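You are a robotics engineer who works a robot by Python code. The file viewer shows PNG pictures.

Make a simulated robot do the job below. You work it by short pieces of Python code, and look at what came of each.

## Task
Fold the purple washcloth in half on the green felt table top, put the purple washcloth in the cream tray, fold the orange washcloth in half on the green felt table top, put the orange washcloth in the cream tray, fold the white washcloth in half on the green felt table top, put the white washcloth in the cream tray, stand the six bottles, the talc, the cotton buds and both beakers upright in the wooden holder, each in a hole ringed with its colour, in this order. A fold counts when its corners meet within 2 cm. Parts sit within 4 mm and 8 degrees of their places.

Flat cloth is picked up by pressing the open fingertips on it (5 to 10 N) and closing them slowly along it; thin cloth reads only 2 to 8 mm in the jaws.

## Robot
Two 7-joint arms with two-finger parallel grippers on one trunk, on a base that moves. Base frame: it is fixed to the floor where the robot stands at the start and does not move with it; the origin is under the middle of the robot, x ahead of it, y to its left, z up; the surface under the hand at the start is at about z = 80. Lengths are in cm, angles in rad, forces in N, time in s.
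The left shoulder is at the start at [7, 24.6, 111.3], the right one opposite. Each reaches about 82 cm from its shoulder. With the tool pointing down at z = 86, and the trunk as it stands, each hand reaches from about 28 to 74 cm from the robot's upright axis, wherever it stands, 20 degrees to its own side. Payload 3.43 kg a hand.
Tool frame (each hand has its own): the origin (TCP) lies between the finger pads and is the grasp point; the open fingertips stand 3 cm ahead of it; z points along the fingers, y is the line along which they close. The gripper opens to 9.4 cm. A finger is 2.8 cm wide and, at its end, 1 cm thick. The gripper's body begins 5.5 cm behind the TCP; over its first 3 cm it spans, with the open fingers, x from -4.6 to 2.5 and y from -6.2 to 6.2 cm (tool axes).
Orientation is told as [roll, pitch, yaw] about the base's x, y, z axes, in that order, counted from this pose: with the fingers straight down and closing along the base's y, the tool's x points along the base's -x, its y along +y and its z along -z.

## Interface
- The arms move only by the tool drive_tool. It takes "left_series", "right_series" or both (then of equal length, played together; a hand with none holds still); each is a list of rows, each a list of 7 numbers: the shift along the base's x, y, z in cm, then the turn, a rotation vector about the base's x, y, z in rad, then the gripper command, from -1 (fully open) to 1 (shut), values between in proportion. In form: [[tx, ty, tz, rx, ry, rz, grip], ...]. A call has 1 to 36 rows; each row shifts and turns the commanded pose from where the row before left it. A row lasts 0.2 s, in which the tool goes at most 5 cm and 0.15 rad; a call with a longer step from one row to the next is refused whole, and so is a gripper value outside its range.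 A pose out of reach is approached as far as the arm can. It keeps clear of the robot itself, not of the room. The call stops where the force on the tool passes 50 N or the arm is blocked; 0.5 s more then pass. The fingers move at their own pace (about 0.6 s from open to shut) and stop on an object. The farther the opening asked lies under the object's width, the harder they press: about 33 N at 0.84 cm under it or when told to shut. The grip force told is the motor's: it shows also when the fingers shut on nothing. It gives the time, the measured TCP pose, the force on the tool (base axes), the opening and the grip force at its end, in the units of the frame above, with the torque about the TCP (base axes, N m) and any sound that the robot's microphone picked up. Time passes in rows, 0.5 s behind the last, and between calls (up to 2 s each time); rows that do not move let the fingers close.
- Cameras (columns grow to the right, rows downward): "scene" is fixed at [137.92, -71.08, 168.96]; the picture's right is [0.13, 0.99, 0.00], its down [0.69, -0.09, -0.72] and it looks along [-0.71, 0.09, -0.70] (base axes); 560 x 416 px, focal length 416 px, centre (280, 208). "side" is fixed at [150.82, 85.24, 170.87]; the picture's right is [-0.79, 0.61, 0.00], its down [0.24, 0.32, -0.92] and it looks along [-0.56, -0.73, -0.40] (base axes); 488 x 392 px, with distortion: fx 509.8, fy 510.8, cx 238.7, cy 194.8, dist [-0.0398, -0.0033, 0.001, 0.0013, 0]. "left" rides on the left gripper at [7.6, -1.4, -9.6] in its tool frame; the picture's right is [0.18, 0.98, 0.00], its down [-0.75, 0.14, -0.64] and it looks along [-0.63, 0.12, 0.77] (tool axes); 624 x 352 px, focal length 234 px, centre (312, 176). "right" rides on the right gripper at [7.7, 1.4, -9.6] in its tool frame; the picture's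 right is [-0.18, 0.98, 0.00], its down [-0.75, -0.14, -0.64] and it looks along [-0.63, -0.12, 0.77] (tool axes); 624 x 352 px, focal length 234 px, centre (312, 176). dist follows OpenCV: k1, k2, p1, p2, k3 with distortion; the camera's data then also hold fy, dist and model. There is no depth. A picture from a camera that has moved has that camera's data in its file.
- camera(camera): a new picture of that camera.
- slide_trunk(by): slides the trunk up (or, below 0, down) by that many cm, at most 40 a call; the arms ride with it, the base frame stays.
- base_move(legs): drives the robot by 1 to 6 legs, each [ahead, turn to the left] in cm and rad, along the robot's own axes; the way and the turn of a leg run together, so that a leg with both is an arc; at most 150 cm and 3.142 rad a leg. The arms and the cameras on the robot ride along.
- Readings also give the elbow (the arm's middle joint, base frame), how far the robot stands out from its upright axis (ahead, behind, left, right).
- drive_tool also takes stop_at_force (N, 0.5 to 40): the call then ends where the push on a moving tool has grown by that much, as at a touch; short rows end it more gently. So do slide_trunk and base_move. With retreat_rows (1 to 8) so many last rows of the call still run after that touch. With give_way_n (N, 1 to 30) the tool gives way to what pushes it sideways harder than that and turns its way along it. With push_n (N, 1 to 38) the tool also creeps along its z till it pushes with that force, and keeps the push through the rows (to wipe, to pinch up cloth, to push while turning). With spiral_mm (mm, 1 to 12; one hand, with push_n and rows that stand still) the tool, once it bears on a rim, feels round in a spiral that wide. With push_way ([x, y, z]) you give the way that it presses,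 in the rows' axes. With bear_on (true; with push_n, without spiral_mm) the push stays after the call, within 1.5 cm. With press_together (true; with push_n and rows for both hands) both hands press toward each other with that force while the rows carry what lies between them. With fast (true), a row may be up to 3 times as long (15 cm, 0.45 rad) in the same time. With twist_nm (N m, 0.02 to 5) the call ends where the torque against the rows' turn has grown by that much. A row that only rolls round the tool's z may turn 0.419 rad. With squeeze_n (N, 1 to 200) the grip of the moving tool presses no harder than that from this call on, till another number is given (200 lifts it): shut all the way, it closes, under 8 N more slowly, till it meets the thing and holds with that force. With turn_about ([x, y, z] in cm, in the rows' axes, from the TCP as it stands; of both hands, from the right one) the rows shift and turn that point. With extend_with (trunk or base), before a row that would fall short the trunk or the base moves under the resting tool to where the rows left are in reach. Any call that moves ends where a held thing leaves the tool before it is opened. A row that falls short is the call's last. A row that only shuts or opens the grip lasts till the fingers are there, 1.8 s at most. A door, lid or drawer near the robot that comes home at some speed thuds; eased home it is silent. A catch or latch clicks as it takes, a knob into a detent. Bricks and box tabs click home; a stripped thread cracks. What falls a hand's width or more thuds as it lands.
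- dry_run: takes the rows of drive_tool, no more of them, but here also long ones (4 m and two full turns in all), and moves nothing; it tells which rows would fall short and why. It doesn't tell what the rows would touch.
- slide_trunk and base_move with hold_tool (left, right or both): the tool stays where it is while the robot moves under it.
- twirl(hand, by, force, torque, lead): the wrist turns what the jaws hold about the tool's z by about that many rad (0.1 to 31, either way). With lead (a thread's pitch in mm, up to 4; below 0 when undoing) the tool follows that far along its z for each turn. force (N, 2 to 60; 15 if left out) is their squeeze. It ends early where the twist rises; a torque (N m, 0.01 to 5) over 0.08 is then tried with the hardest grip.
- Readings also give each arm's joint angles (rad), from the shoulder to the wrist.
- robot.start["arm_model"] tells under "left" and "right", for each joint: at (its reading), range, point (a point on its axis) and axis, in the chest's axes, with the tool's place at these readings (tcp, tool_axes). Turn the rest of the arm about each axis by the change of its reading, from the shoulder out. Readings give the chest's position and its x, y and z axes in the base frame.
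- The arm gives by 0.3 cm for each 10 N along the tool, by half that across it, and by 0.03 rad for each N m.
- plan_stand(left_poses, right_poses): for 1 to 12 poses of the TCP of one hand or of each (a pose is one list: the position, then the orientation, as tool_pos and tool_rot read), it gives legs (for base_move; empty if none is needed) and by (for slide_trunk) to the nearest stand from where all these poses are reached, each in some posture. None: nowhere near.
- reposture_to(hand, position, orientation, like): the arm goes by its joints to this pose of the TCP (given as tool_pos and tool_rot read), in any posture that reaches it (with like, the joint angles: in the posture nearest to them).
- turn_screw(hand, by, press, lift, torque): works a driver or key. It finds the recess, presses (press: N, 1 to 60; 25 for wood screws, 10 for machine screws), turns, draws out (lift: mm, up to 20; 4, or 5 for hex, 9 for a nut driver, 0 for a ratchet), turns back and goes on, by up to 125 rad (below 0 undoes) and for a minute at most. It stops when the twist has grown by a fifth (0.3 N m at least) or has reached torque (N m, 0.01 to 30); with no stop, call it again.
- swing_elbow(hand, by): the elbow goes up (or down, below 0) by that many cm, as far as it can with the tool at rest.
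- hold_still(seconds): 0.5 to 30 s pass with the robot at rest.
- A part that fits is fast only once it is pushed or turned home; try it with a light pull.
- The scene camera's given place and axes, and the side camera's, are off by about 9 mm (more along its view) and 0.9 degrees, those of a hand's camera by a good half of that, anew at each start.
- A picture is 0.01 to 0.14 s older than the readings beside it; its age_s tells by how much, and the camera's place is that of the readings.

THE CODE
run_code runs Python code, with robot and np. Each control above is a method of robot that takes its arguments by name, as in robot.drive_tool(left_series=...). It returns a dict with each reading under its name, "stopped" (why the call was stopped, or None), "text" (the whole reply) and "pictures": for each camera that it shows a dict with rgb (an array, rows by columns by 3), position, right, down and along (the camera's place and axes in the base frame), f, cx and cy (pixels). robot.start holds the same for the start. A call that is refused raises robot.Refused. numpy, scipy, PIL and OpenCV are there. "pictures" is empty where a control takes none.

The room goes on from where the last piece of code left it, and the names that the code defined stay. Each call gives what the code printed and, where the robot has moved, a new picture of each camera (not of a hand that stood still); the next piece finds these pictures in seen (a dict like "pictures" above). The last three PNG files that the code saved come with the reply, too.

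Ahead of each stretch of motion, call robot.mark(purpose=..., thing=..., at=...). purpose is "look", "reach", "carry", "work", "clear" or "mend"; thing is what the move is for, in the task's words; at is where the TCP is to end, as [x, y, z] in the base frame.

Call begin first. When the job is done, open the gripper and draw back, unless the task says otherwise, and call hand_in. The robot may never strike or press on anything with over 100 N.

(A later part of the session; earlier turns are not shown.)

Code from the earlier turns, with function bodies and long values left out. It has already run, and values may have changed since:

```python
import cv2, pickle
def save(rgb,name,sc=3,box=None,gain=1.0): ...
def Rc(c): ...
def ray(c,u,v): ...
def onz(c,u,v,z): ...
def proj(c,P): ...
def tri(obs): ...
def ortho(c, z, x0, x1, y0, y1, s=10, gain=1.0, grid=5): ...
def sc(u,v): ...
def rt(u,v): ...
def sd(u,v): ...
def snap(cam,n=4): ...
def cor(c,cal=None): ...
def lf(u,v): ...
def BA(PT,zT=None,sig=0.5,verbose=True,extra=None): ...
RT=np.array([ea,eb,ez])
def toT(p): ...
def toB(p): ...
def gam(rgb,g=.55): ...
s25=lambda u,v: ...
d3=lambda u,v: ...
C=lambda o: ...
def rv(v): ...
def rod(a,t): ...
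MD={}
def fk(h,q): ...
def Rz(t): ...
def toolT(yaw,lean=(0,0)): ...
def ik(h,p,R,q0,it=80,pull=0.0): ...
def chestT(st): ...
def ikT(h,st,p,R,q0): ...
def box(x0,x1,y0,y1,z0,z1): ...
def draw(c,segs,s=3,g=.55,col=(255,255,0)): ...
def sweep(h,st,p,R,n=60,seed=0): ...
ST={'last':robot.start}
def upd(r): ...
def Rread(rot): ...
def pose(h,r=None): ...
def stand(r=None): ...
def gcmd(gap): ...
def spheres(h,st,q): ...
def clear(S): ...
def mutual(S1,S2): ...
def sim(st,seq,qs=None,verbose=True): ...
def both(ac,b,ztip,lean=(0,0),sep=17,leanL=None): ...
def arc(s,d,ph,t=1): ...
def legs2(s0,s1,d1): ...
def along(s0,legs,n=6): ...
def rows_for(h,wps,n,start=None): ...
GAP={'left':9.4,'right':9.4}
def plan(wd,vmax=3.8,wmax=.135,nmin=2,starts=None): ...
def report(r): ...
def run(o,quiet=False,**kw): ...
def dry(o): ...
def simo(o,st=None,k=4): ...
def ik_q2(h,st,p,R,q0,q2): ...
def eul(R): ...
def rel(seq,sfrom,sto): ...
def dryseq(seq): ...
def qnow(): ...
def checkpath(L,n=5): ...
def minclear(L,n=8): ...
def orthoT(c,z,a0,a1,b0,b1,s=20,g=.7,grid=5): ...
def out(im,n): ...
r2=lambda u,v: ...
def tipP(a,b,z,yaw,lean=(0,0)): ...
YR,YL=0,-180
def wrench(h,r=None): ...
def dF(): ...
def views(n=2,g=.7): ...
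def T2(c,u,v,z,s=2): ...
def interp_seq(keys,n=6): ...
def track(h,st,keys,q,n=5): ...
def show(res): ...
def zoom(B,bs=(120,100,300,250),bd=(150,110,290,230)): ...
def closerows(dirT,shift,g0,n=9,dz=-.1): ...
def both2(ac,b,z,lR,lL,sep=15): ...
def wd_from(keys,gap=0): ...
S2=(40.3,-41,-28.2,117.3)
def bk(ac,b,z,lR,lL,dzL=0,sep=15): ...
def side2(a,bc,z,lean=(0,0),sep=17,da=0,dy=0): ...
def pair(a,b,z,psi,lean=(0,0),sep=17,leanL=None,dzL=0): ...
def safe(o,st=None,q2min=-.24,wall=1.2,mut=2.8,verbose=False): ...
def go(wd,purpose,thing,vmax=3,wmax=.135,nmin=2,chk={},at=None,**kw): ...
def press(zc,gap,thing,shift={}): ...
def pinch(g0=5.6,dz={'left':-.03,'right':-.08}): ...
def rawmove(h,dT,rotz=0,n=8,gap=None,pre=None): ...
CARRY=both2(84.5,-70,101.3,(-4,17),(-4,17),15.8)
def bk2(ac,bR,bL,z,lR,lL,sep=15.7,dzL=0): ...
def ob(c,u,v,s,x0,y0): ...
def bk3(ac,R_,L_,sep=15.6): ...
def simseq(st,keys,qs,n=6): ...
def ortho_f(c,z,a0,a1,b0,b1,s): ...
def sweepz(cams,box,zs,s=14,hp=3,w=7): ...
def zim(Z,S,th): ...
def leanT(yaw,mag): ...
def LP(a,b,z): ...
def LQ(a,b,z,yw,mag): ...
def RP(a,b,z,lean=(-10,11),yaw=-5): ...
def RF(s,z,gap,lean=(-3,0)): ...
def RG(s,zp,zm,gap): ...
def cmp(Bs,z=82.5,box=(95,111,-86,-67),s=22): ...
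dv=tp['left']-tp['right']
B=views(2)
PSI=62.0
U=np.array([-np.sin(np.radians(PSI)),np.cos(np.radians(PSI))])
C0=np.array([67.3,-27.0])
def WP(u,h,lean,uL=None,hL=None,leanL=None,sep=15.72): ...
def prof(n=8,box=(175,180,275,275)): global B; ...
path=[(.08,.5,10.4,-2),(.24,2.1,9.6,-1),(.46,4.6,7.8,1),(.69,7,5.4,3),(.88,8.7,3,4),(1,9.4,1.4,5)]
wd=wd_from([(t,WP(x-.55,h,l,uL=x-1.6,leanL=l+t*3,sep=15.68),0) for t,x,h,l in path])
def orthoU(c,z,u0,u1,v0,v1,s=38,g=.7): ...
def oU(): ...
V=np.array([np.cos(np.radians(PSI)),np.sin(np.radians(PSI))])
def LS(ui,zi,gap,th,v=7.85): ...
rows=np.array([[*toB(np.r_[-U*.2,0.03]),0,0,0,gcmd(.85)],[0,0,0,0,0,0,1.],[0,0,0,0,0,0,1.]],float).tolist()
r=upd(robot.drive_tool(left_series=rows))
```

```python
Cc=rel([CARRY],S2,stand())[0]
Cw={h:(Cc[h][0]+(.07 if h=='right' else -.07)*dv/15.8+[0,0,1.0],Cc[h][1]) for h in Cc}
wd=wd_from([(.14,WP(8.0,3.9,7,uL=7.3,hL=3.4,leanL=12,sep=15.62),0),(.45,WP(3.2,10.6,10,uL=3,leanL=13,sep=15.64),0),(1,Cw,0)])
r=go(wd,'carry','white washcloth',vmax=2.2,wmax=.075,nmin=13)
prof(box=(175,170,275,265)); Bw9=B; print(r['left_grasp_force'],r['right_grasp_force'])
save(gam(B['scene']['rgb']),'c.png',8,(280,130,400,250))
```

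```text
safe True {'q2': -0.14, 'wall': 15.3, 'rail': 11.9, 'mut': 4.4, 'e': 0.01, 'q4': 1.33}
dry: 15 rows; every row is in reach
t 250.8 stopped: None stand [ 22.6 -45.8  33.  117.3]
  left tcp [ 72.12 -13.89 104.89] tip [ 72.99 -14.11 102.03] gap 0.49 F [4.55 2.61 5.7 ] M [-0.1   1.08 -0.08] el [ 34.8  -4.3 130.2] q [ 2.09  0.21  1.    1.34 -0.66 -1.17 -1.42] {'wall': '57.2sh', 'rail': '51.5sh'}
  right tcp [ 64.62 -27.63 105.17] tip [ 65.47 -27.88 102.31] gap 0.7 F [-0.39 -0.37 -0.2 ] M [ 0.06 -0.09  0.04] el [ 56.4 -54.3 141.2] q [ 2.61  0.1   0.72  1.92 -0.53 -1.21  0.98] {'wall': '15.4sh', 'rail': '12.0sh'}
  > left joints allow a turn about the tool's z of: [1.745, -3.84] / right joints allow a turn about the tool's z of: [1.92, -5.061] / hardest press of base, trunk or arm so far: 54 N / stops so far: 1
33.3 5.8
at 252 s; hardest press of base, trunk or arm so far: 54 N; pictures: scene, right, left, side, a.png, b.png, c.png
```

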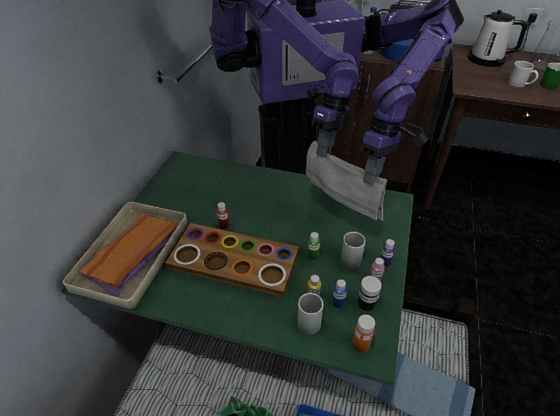

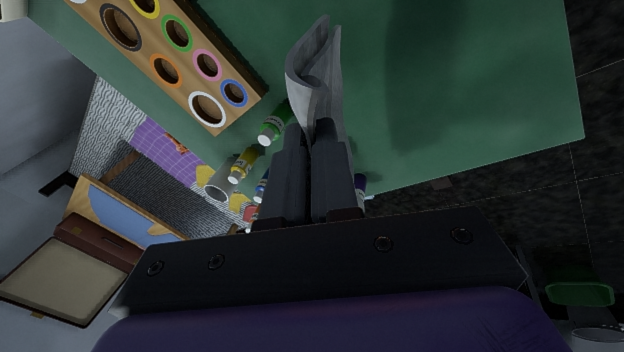

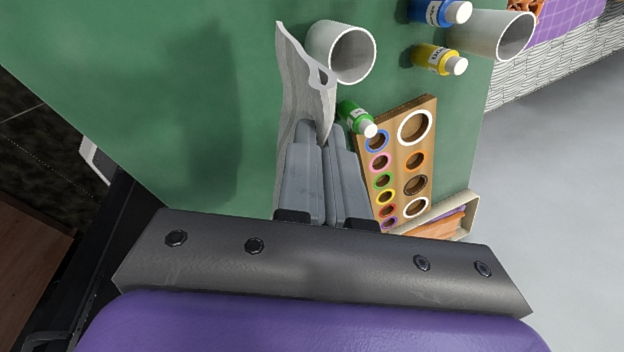

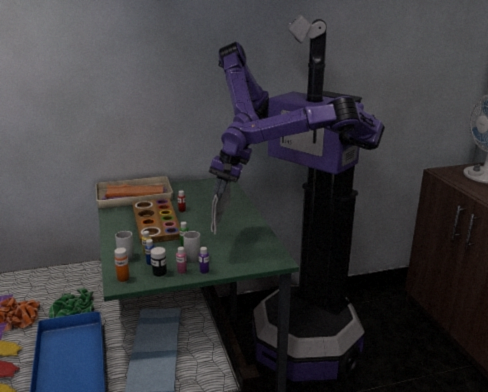

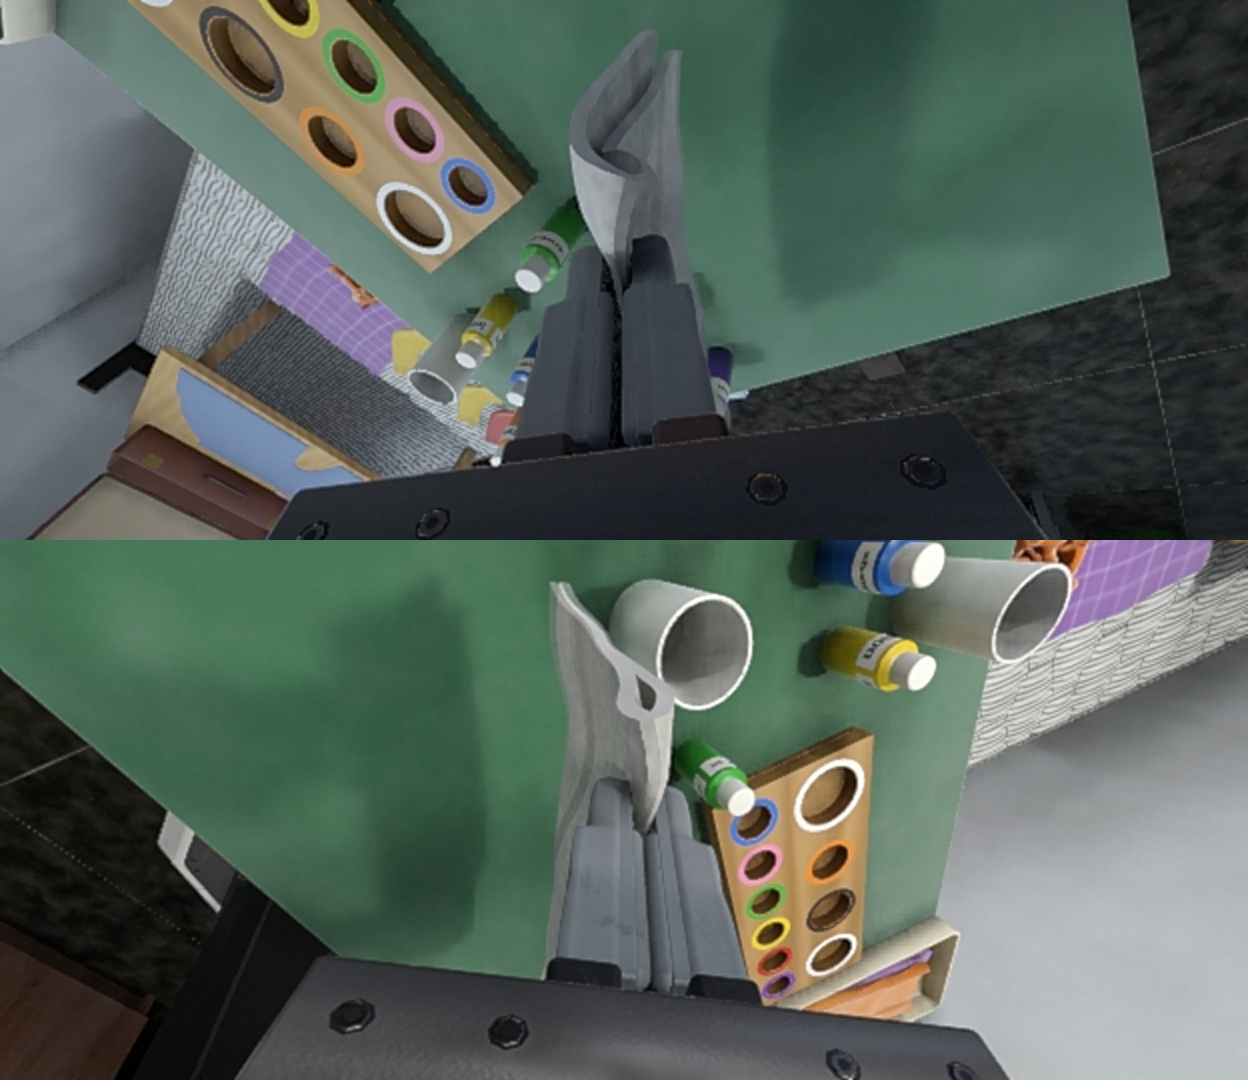

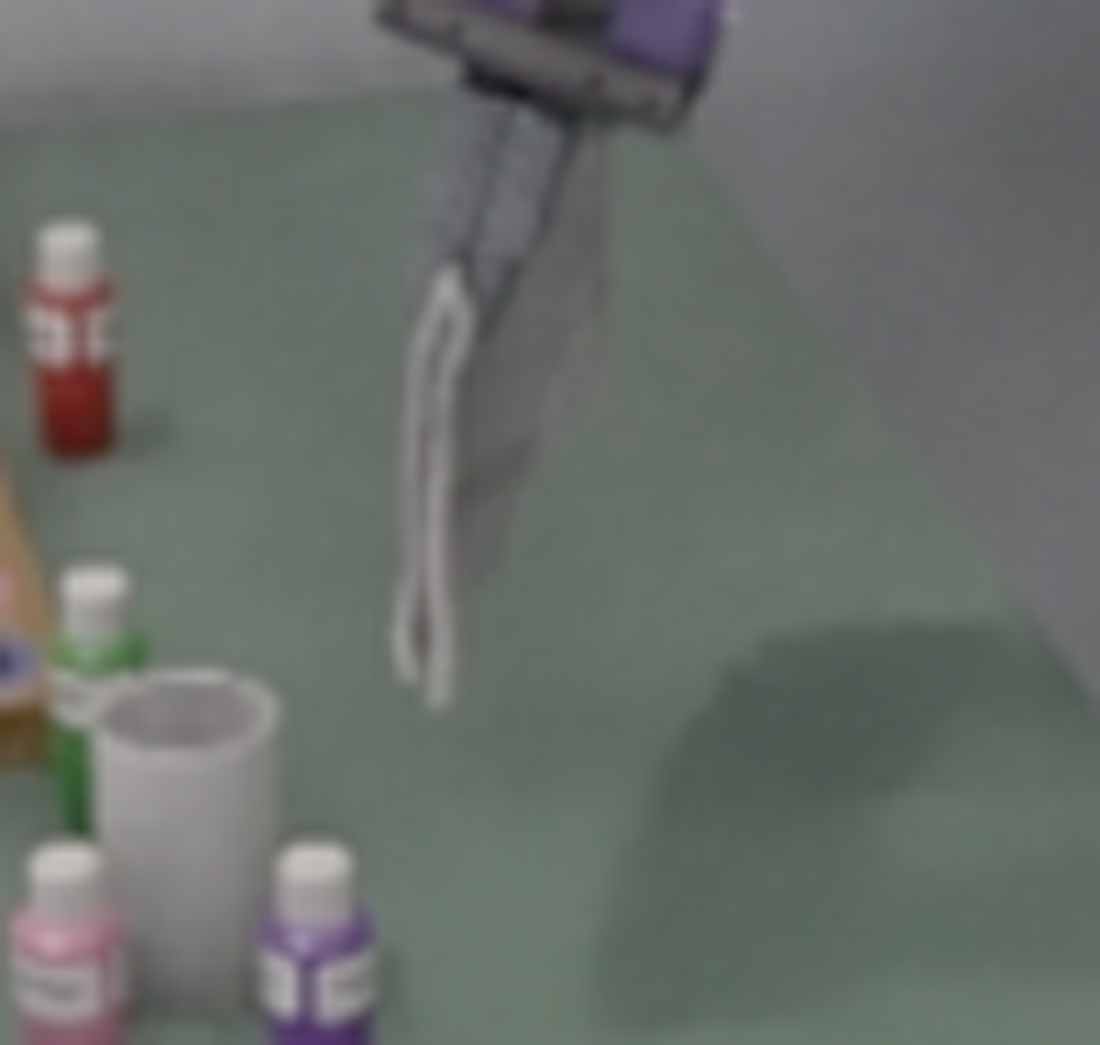

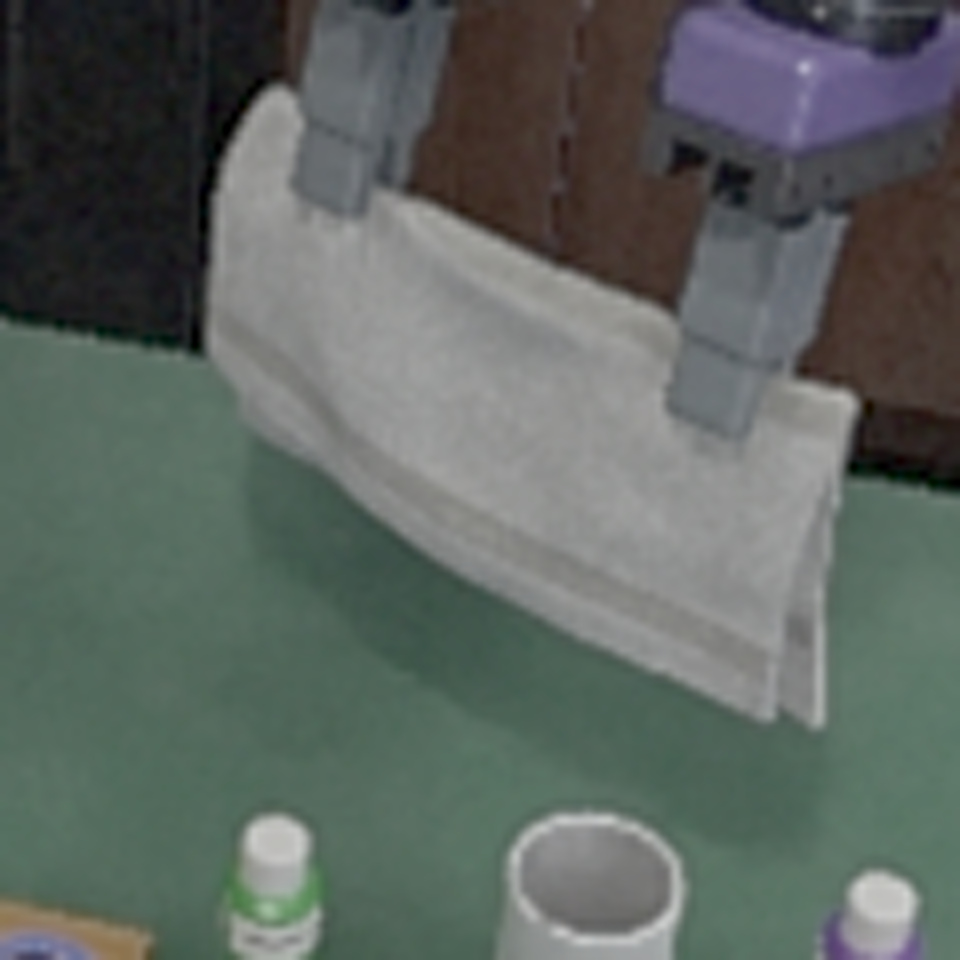

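```python
def uvz(P):
    p=toT(P); c=np.array([69.23,-21.0]); Vv=np.array([np.cos(np.radians(61.3)),np.sin(np.radians(61.3))]); Uu=np.array([-Vv[1],Vv[0]]); return np.round([(p[:2]-c)@Uu,(p[:2]-c)@Vv,p[2]],2)
Pt,e=tri([ob(B['scene'],772,720,8,280,130),ob(B['side'],408,682,11,175,170)]); print('L top',uvz(Pt),e)
Pb,e=tri([ob(B['scene'],820,727,8,280,130),ob(B['side'],437,708,11,175,170),ob(B['left'],557,42,2,0,0)]); print('L bot',uvz(Pb),e,np.linalg.norm(Pt-Pb))
cS=snap('scene',12); cR=snap('right',5)
im=cv2.resize(gam(cS['rgb'])[150:205,295:345],None,fx=18,fy=18,interpolation=cv2.INTER_CUBIC)
for uv,col in(((654,31),(255,0,0)),((676,52),(0,0,255))):
    for z in np.arange(90.5,94.6,.5):
        P=toB(T2(B['right'],*uv,z)); q=(proj(cor(cS),P)[0]-[295,150]+.5)*18; cv2.circle(im,tuple(q.astype(int).tolist()),3,col,-1)
        if z in(91,93): print(uv,uvz(P),q)
out(im,'a.png'); save(gam(cR['rgb'],.55),'b.png',8,(270,5,360,130))
```

```text
L top [-0.4  12.   91.82] [array([0. , 0.2]), array([ 0.1, -0.1])]
L bot [ 0.77 13.3  91.65] [array([0.6, 0. ]), array([-0.1,  0.1]), array([0.4, 2.3])] 1.7537813204327048
(654, 31) [ -1.08 -12.32  91.  ] [209.59 571.76]
(654, 31) [ -0.55 -12.67  93.  ] [220.93 452.58]
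(676, 52) [ -0.26 -11.45  91.  ] [283.23 572.92]
(676, 52) [  0.21 -11.88  93.  ] [288.55 453.62]
at 252 s; hardest press of base, trunk or arm so far: 54 N; pictures: a.png, b.png
```

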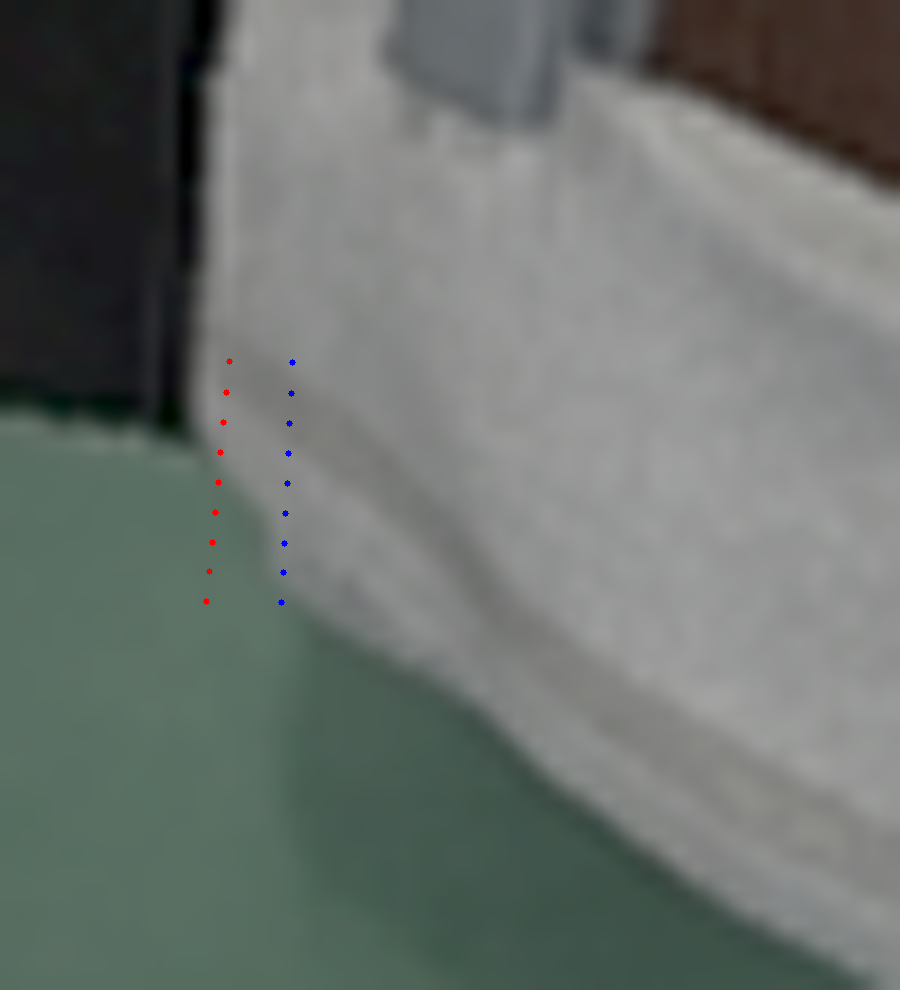

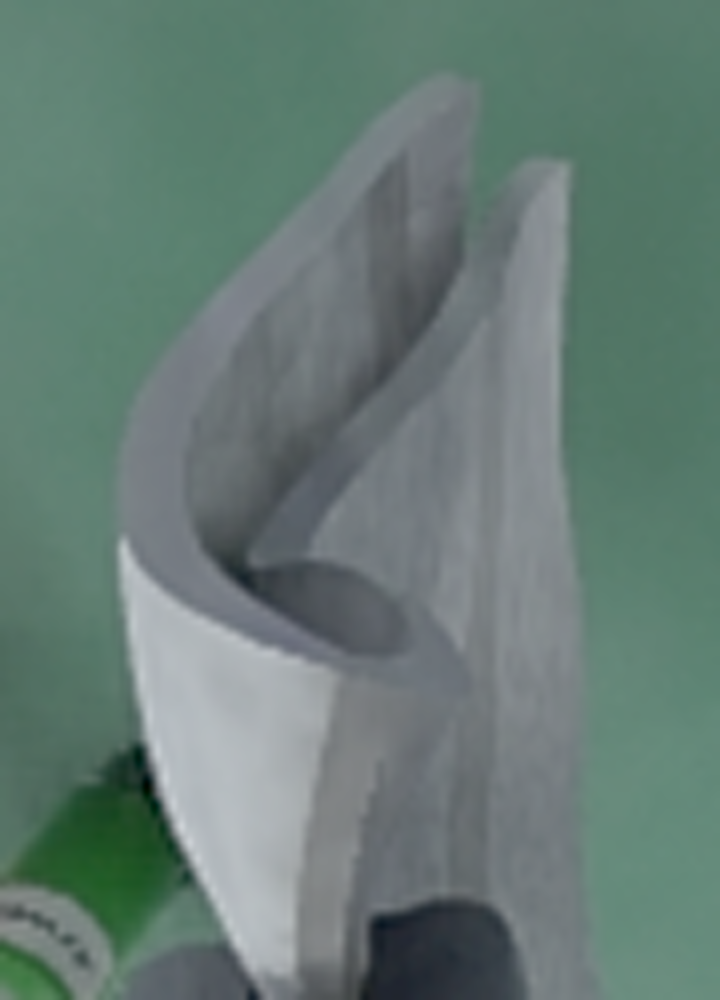

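```python
L=legs2(stand(),S2,8); print(L)
if checkpath(L,3)>3:
    robot.mark(purpose='carry',thing='white washcloth',at=toB(CARRY['right'][0]+[0,0,1]).tolist())
    r=upd(robot.base_move(legs=L)); report(r); print(r['left_grasp_force'],r['right_grasp_force'])
    B=views(2); Bw10=B; zoom(B,(70,110,240,310),(80,110,210,230))
```

```text
[[8.0, -0.0006983517811969702], [11.548994491074406, -1.0682121875685708]]
[ 24.8 -44.4  33.  117.3] 13.2sh | [ 27.1 -42.9  33.  117.3] 14.3sh | [ 29.3 -41.5  33.  117.3] 15.6sh | [ 32.8 -40.   12.6 117.3] 12.3sh | [ 36.7 -39.8  -7.8 117.3] 9.1sh | [ 40.3 -41.  -28.2 117.3] 4.4el | 
t 256.4 stopped: None stand [ 40.2 -41.  -28.8 117.3]
  left tcp [ 91.82 -69.56 104.95] tip [ 92.04 -70.45 102.09] gap 0.49 F [ 3.92 -2.72  6.4 ] M [0.84 0.56 0.03] el [ 82.5 -32.1 130.2] q [ 2.09  0.21  1.    1.34 -0.66 -1.17 -1.42] {'wall': '12.4body', 'rail': '40.7blk'}
  right tcp [ 76.07 -69.39 105.14] tip [ 76.26 -70.28 102.28] gap 0.67 F [-0.47  0.35 -0.3 ] M [-0.12 -0.09  0.05] el [ 48.7 -74.7 141.3] q [ 2.61  0.09  0.72  1.92 -0.53 -1.21  0.99] {'wall': '4.6el', 'rail': '7.7sh'}
  > hardest press of base, trunk or arm so far: 54 N / stops so far: 1
32.5 4.5
at 257 s; hardest press of base, trunk or arm so far: 54 N; pictures: scene, right, left, side, a.png, b.png, c.png
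```

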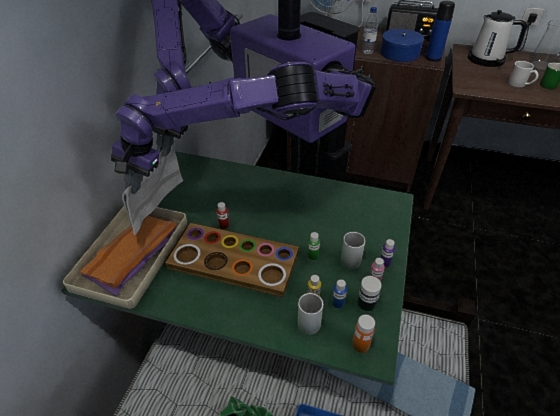

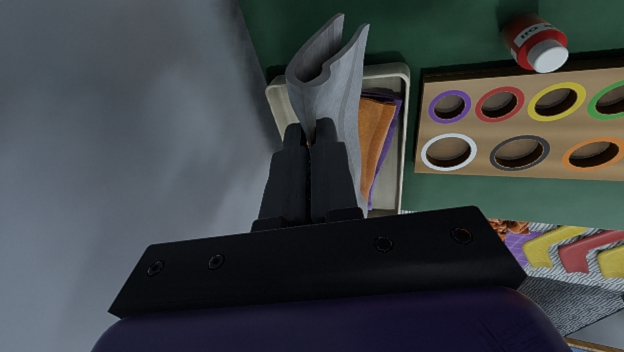

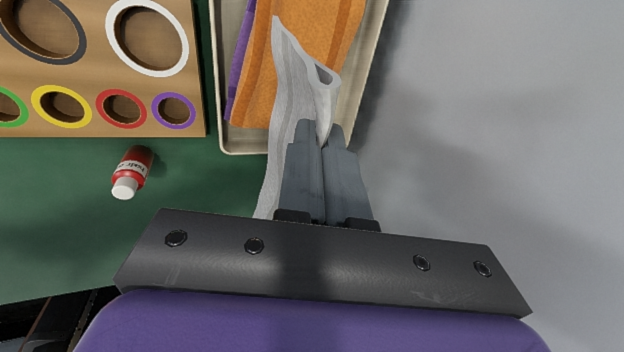

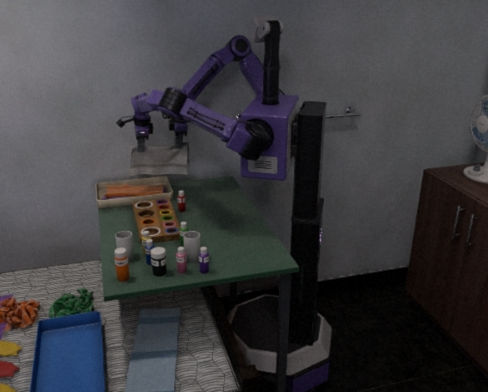

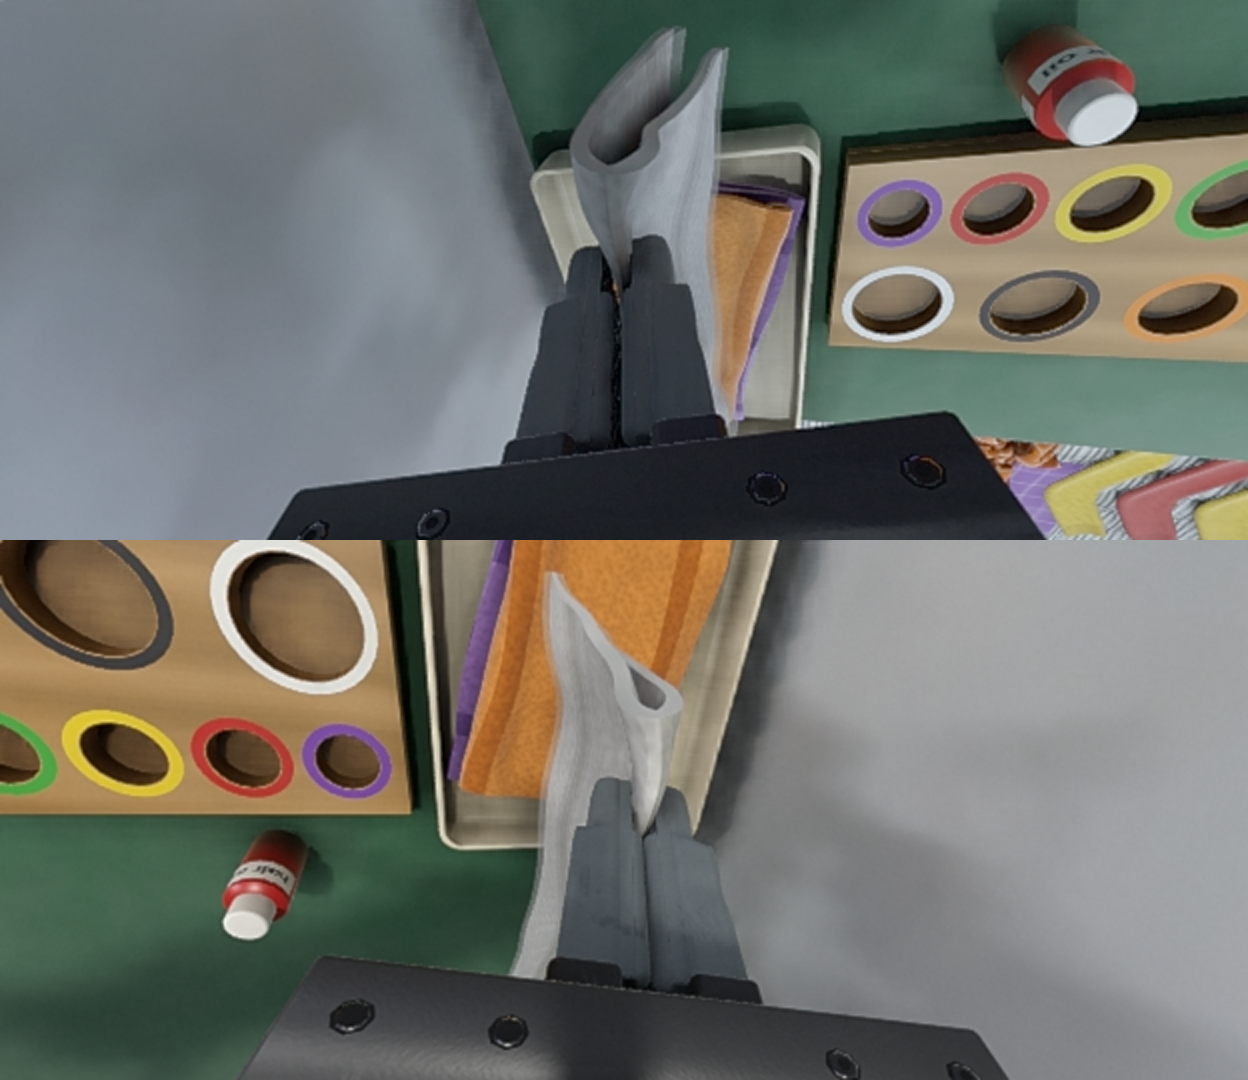

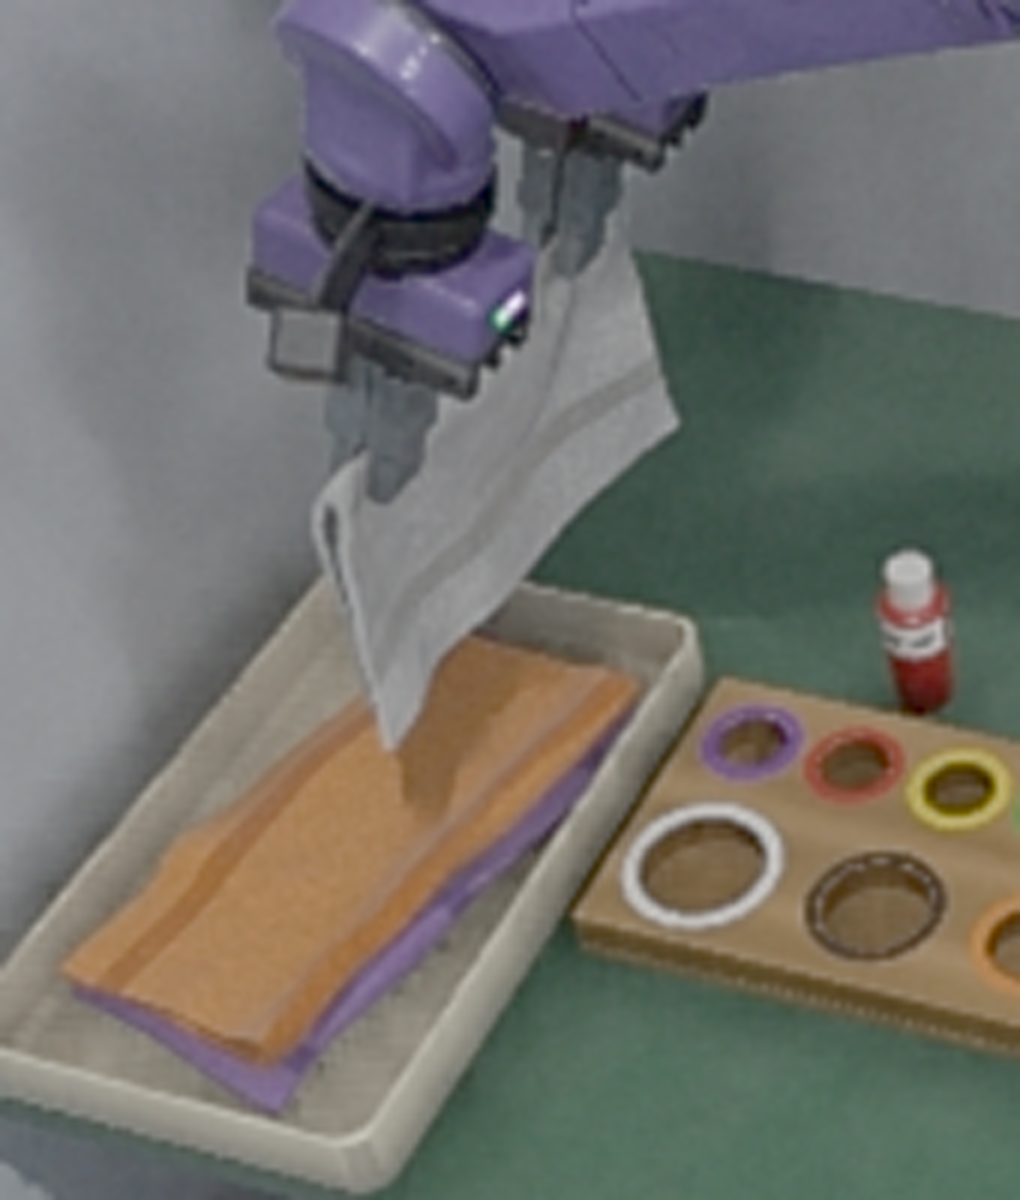

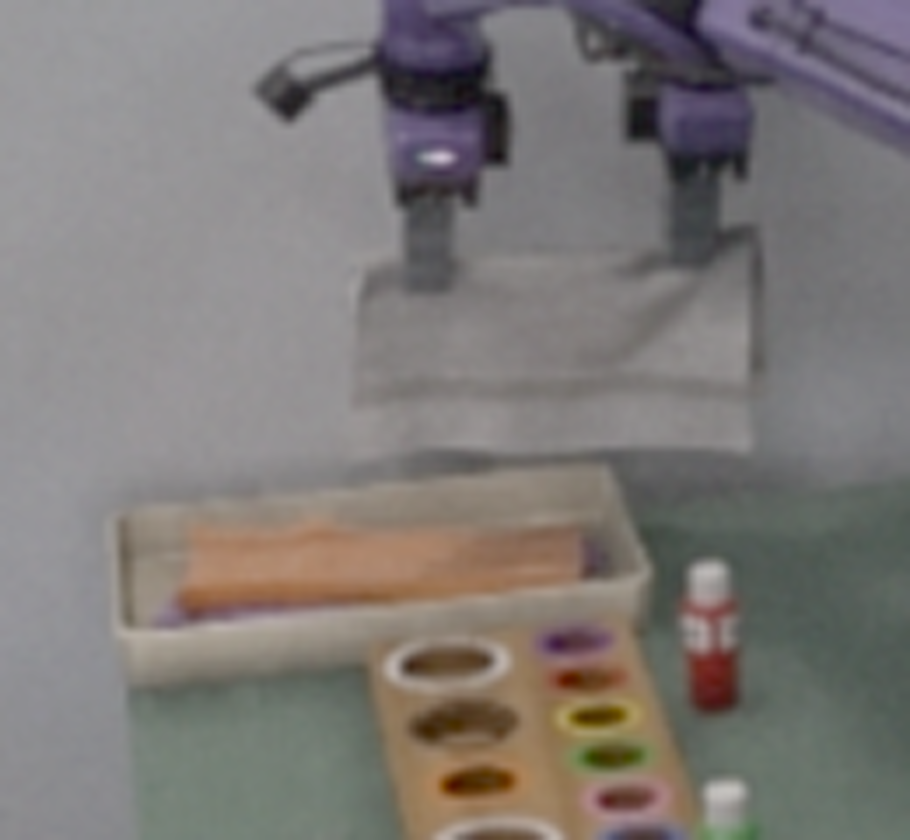

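```python
B=views(4); cS=snap('scene',10); cD=snap('side',12); B['scene']=cS; B['side']=cD
out(np.hstack([cv2.resize(gam(c['rgb'],g)[y0:y0+160,x0:x0+110],None,fx=5.7,fy=5.7,interpolation=cv2.INTER_CUBIC) for c,g,x0,y0 in[(B['left'],1.2,250,5),(B['right'],.6,270,0)]]),'a.png')
save(gam(cS['rgb']),'b.png',11,(110,135,200,245)); save(gam(cD['rgb']),'c.png',15,(120,130,200,190))
print(ST['last']['text'])
```

```text
t: 256.4
left_tool_pos: [58.78, -99.07, 104.95]
left_tool_rot: [0.3, 0.077, 2.751]
left_contact_force: [2.6, -4.0, 6.4]
left_moment: [0.99, 0.2, 0.03]
left_finger_gap: 0.49
left_grasp_force: 32.5
left_joint angles: [2.087, 0.208, 1.002, 1.342, -0.66, -1.169, -1.424]
left_elbow: [64.3, -60.9, 130.2]
right_tool_pos: [44.25, -92.97, 105.14]
right_tool_rot: [-0.298, -0.068, -0.391]
right_contact_force: [-0.3, 0.5, -0.3]
right_moment: [-0.15, -0.04, 0.05]
right_finger_gap: 0.67
right_grasp_force: 4.5
right_joint angles: [2.613, 0.094, 0.719, 1.92, -0.534, -1.206, 0.986]
right_elbow: [16.9, -87.5, 141.3]
trunk travel left (down, up): [-75.3, 8.7]
robot x, y, heading: [21.74, -52.98, -0.888]
stands out: [65.0, 27.0, 36.0, 32.0]
chest position: [21.79, -53.12, 117.34]
chest axes: [[0.6301, -0.7765, 0.0001], [0.7765, 0.6301, -0.0005], [0.0004, 0.0004, 1.0]]
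hardest press of base, trunk or arm so far: 54 N
stops so far: 1
at 257 s; hardest press of base, trunk or arm so far: 54 N; pictures: a.png, b.png, c.png
```

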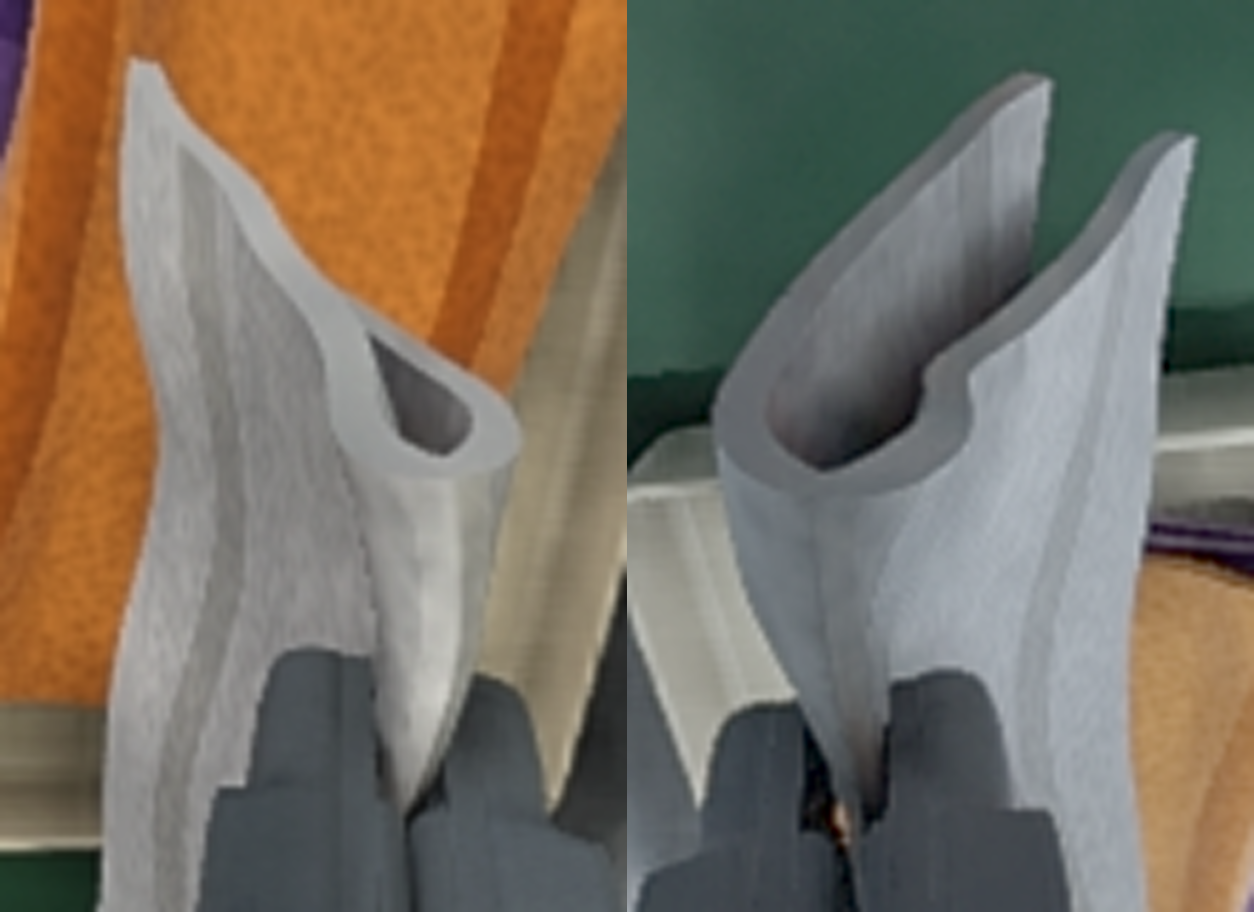

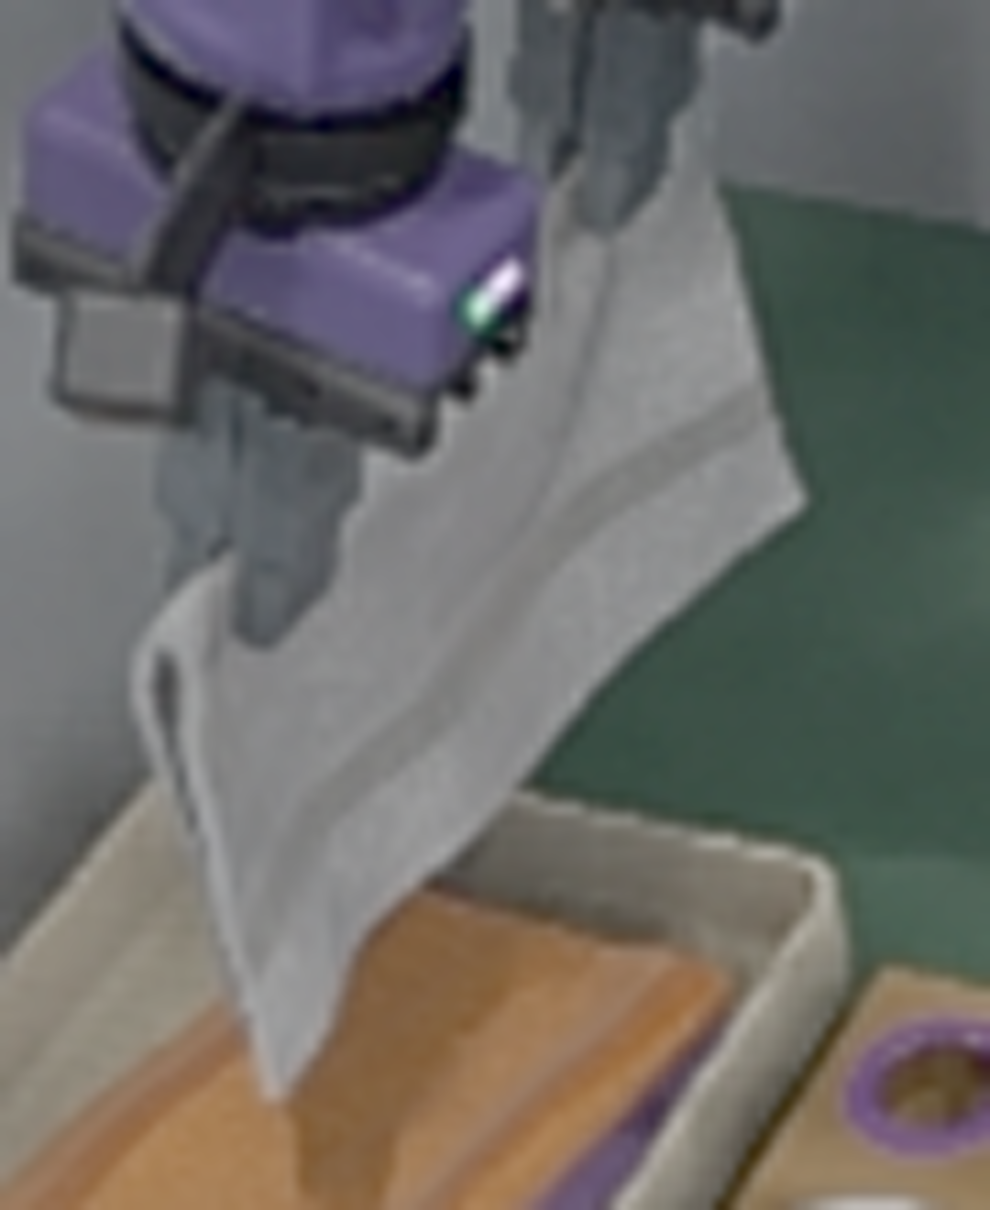

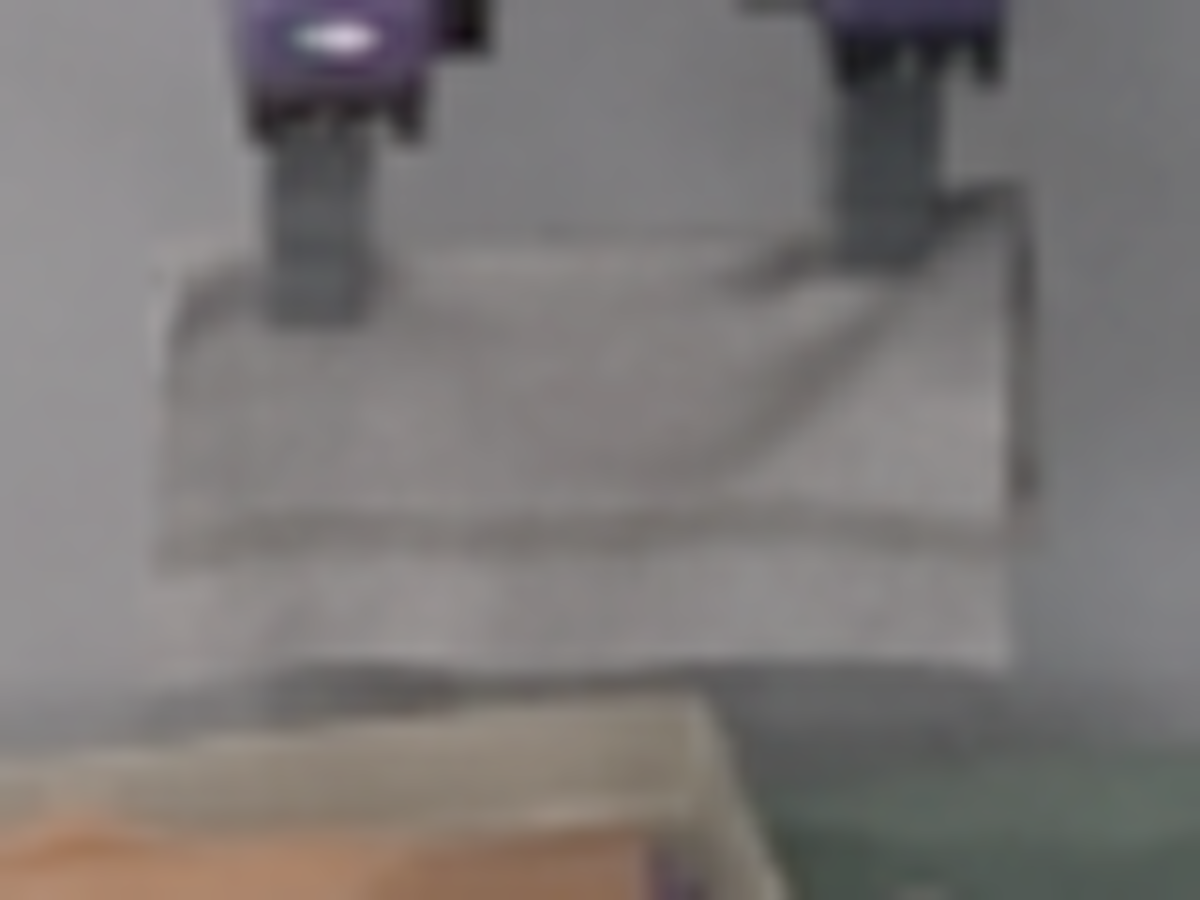

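```python
Pb,e=tri([ob(cS,808,500,11,110,135),ob(cD,1010,668,15,120,130),ob(B['right'],565,137,5.7,270,0)]); print('R bot',toT(Pb),e)
Pt,e=tri([ob(cD,1045,555,15,120,130),ob(B['right'],415,76,5.7,270,0)]); print('R top',toT(Pt),e)
Pl,e=tri([ob(cS,277,1102,11,110,135),ob(B['left'],140,60,5.7,250,5)]); print('L bot',toT(Pl),e)
x=cD['rgb'][150:180,178:198].astype(float).mean(2); x=(x-np.percentile(x,2))/(np.percentile(x,98)-np.percentile(x,2))
out(cv2.resize((np.clip(x,0,1)*255).astype(np.uint8),None,fx=30,fy=30,interpolation=cv2.INTER_CUBIC)[...,None].repeat(3,2),'a.png')
for z in (90,91,92,93): P=toB(T2(B['right'],415+270*5.7,76,z,5.7)); print(z,(proj(cor(cD),P)[0]-[178,150]+.5)*30)
```

```text
R bot [ 73.14 -68.06  90.22] [array([-0.4,  0.3]), array([ 0.2, -0.2]), array([ 1.1, -0.5])]
R top [ 71.68 -69.73  92.84] [array([0.2, 0. ]), array([-0.2,  1.6])]
L bot [ 97.85 -69.36  91.73] [array([-0.5,  0.1]), array([-1.4,  0.9])]
90 [329.93 684.89]
91 [342.21 624.47]
92 [354.55 563.76]
93 [366.95 502.75]
at 257 s; hardest press of base, trunk or arm so far: 54 N; pictures: a.png
```

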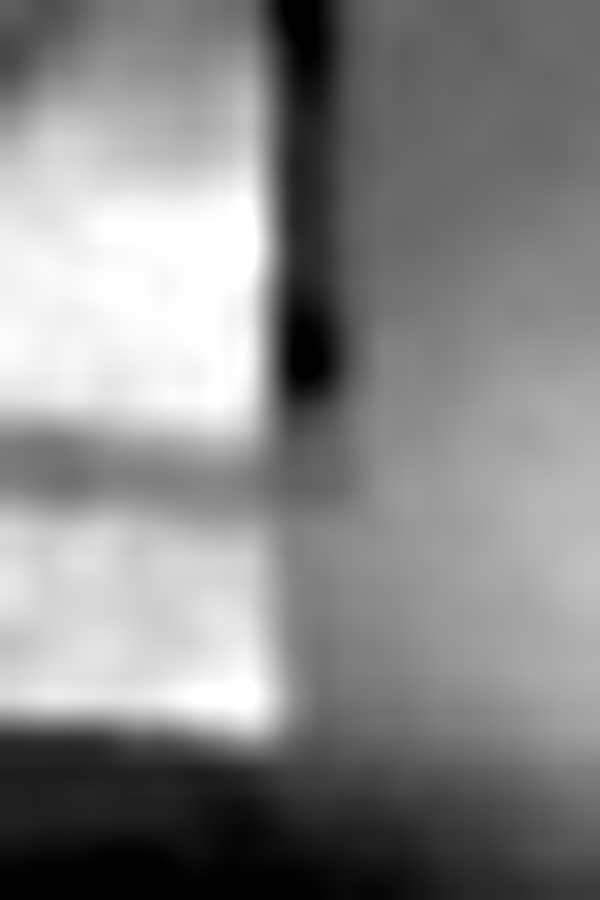

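```python
import inspect
report(ST['last']); print(GAP,YR,YL)
B=views(3); save(gam(B['scene']['rgb']),'b.png',2); save(gam(B['side']['rgb']),'c.png',2)
```

```text
t 256.4 stopped: None stand [ 40.2 -41.  -28.8 117.3]
  left tcp [ 91.82 -69.56 104.95] tip [ 92.04 -70.45 102.09] gap 0.49 F [ 3.92 -2.72  6.4 ] M [0.84 0.56 0.03] el [ 82.5 -32.1 130.2] q [ 2.09  0.21  1.    1.34 -0.66 -1.17 -1.42] {'wall': '12.4body', 'rail': '40.7blk'}
  right tcp [ 76.07 -69.39 105.14] tip [ 76.26 -70.28 102.28] gap 0.67 F [-0.47  0.35 -0.3 ] M [-0.12 -0.09  0.05] el [ 48.7 -74.7 141.3] q [ 2.61  0.09  0.72  1.92 -0.53 -1.21  0.99] {'wall': '4.6el', 'rail': '7.7sh'}
  > hardest press of base, trunk or arm so far: 54 N / stops so far: 1
{'left': np.float64(0.0), 'right': np.float64(0.0)} 0 -180
at 257 s; hardest press of base, trunk or arm so far: 54 N; pictures: a.png, b.png, c.png
```

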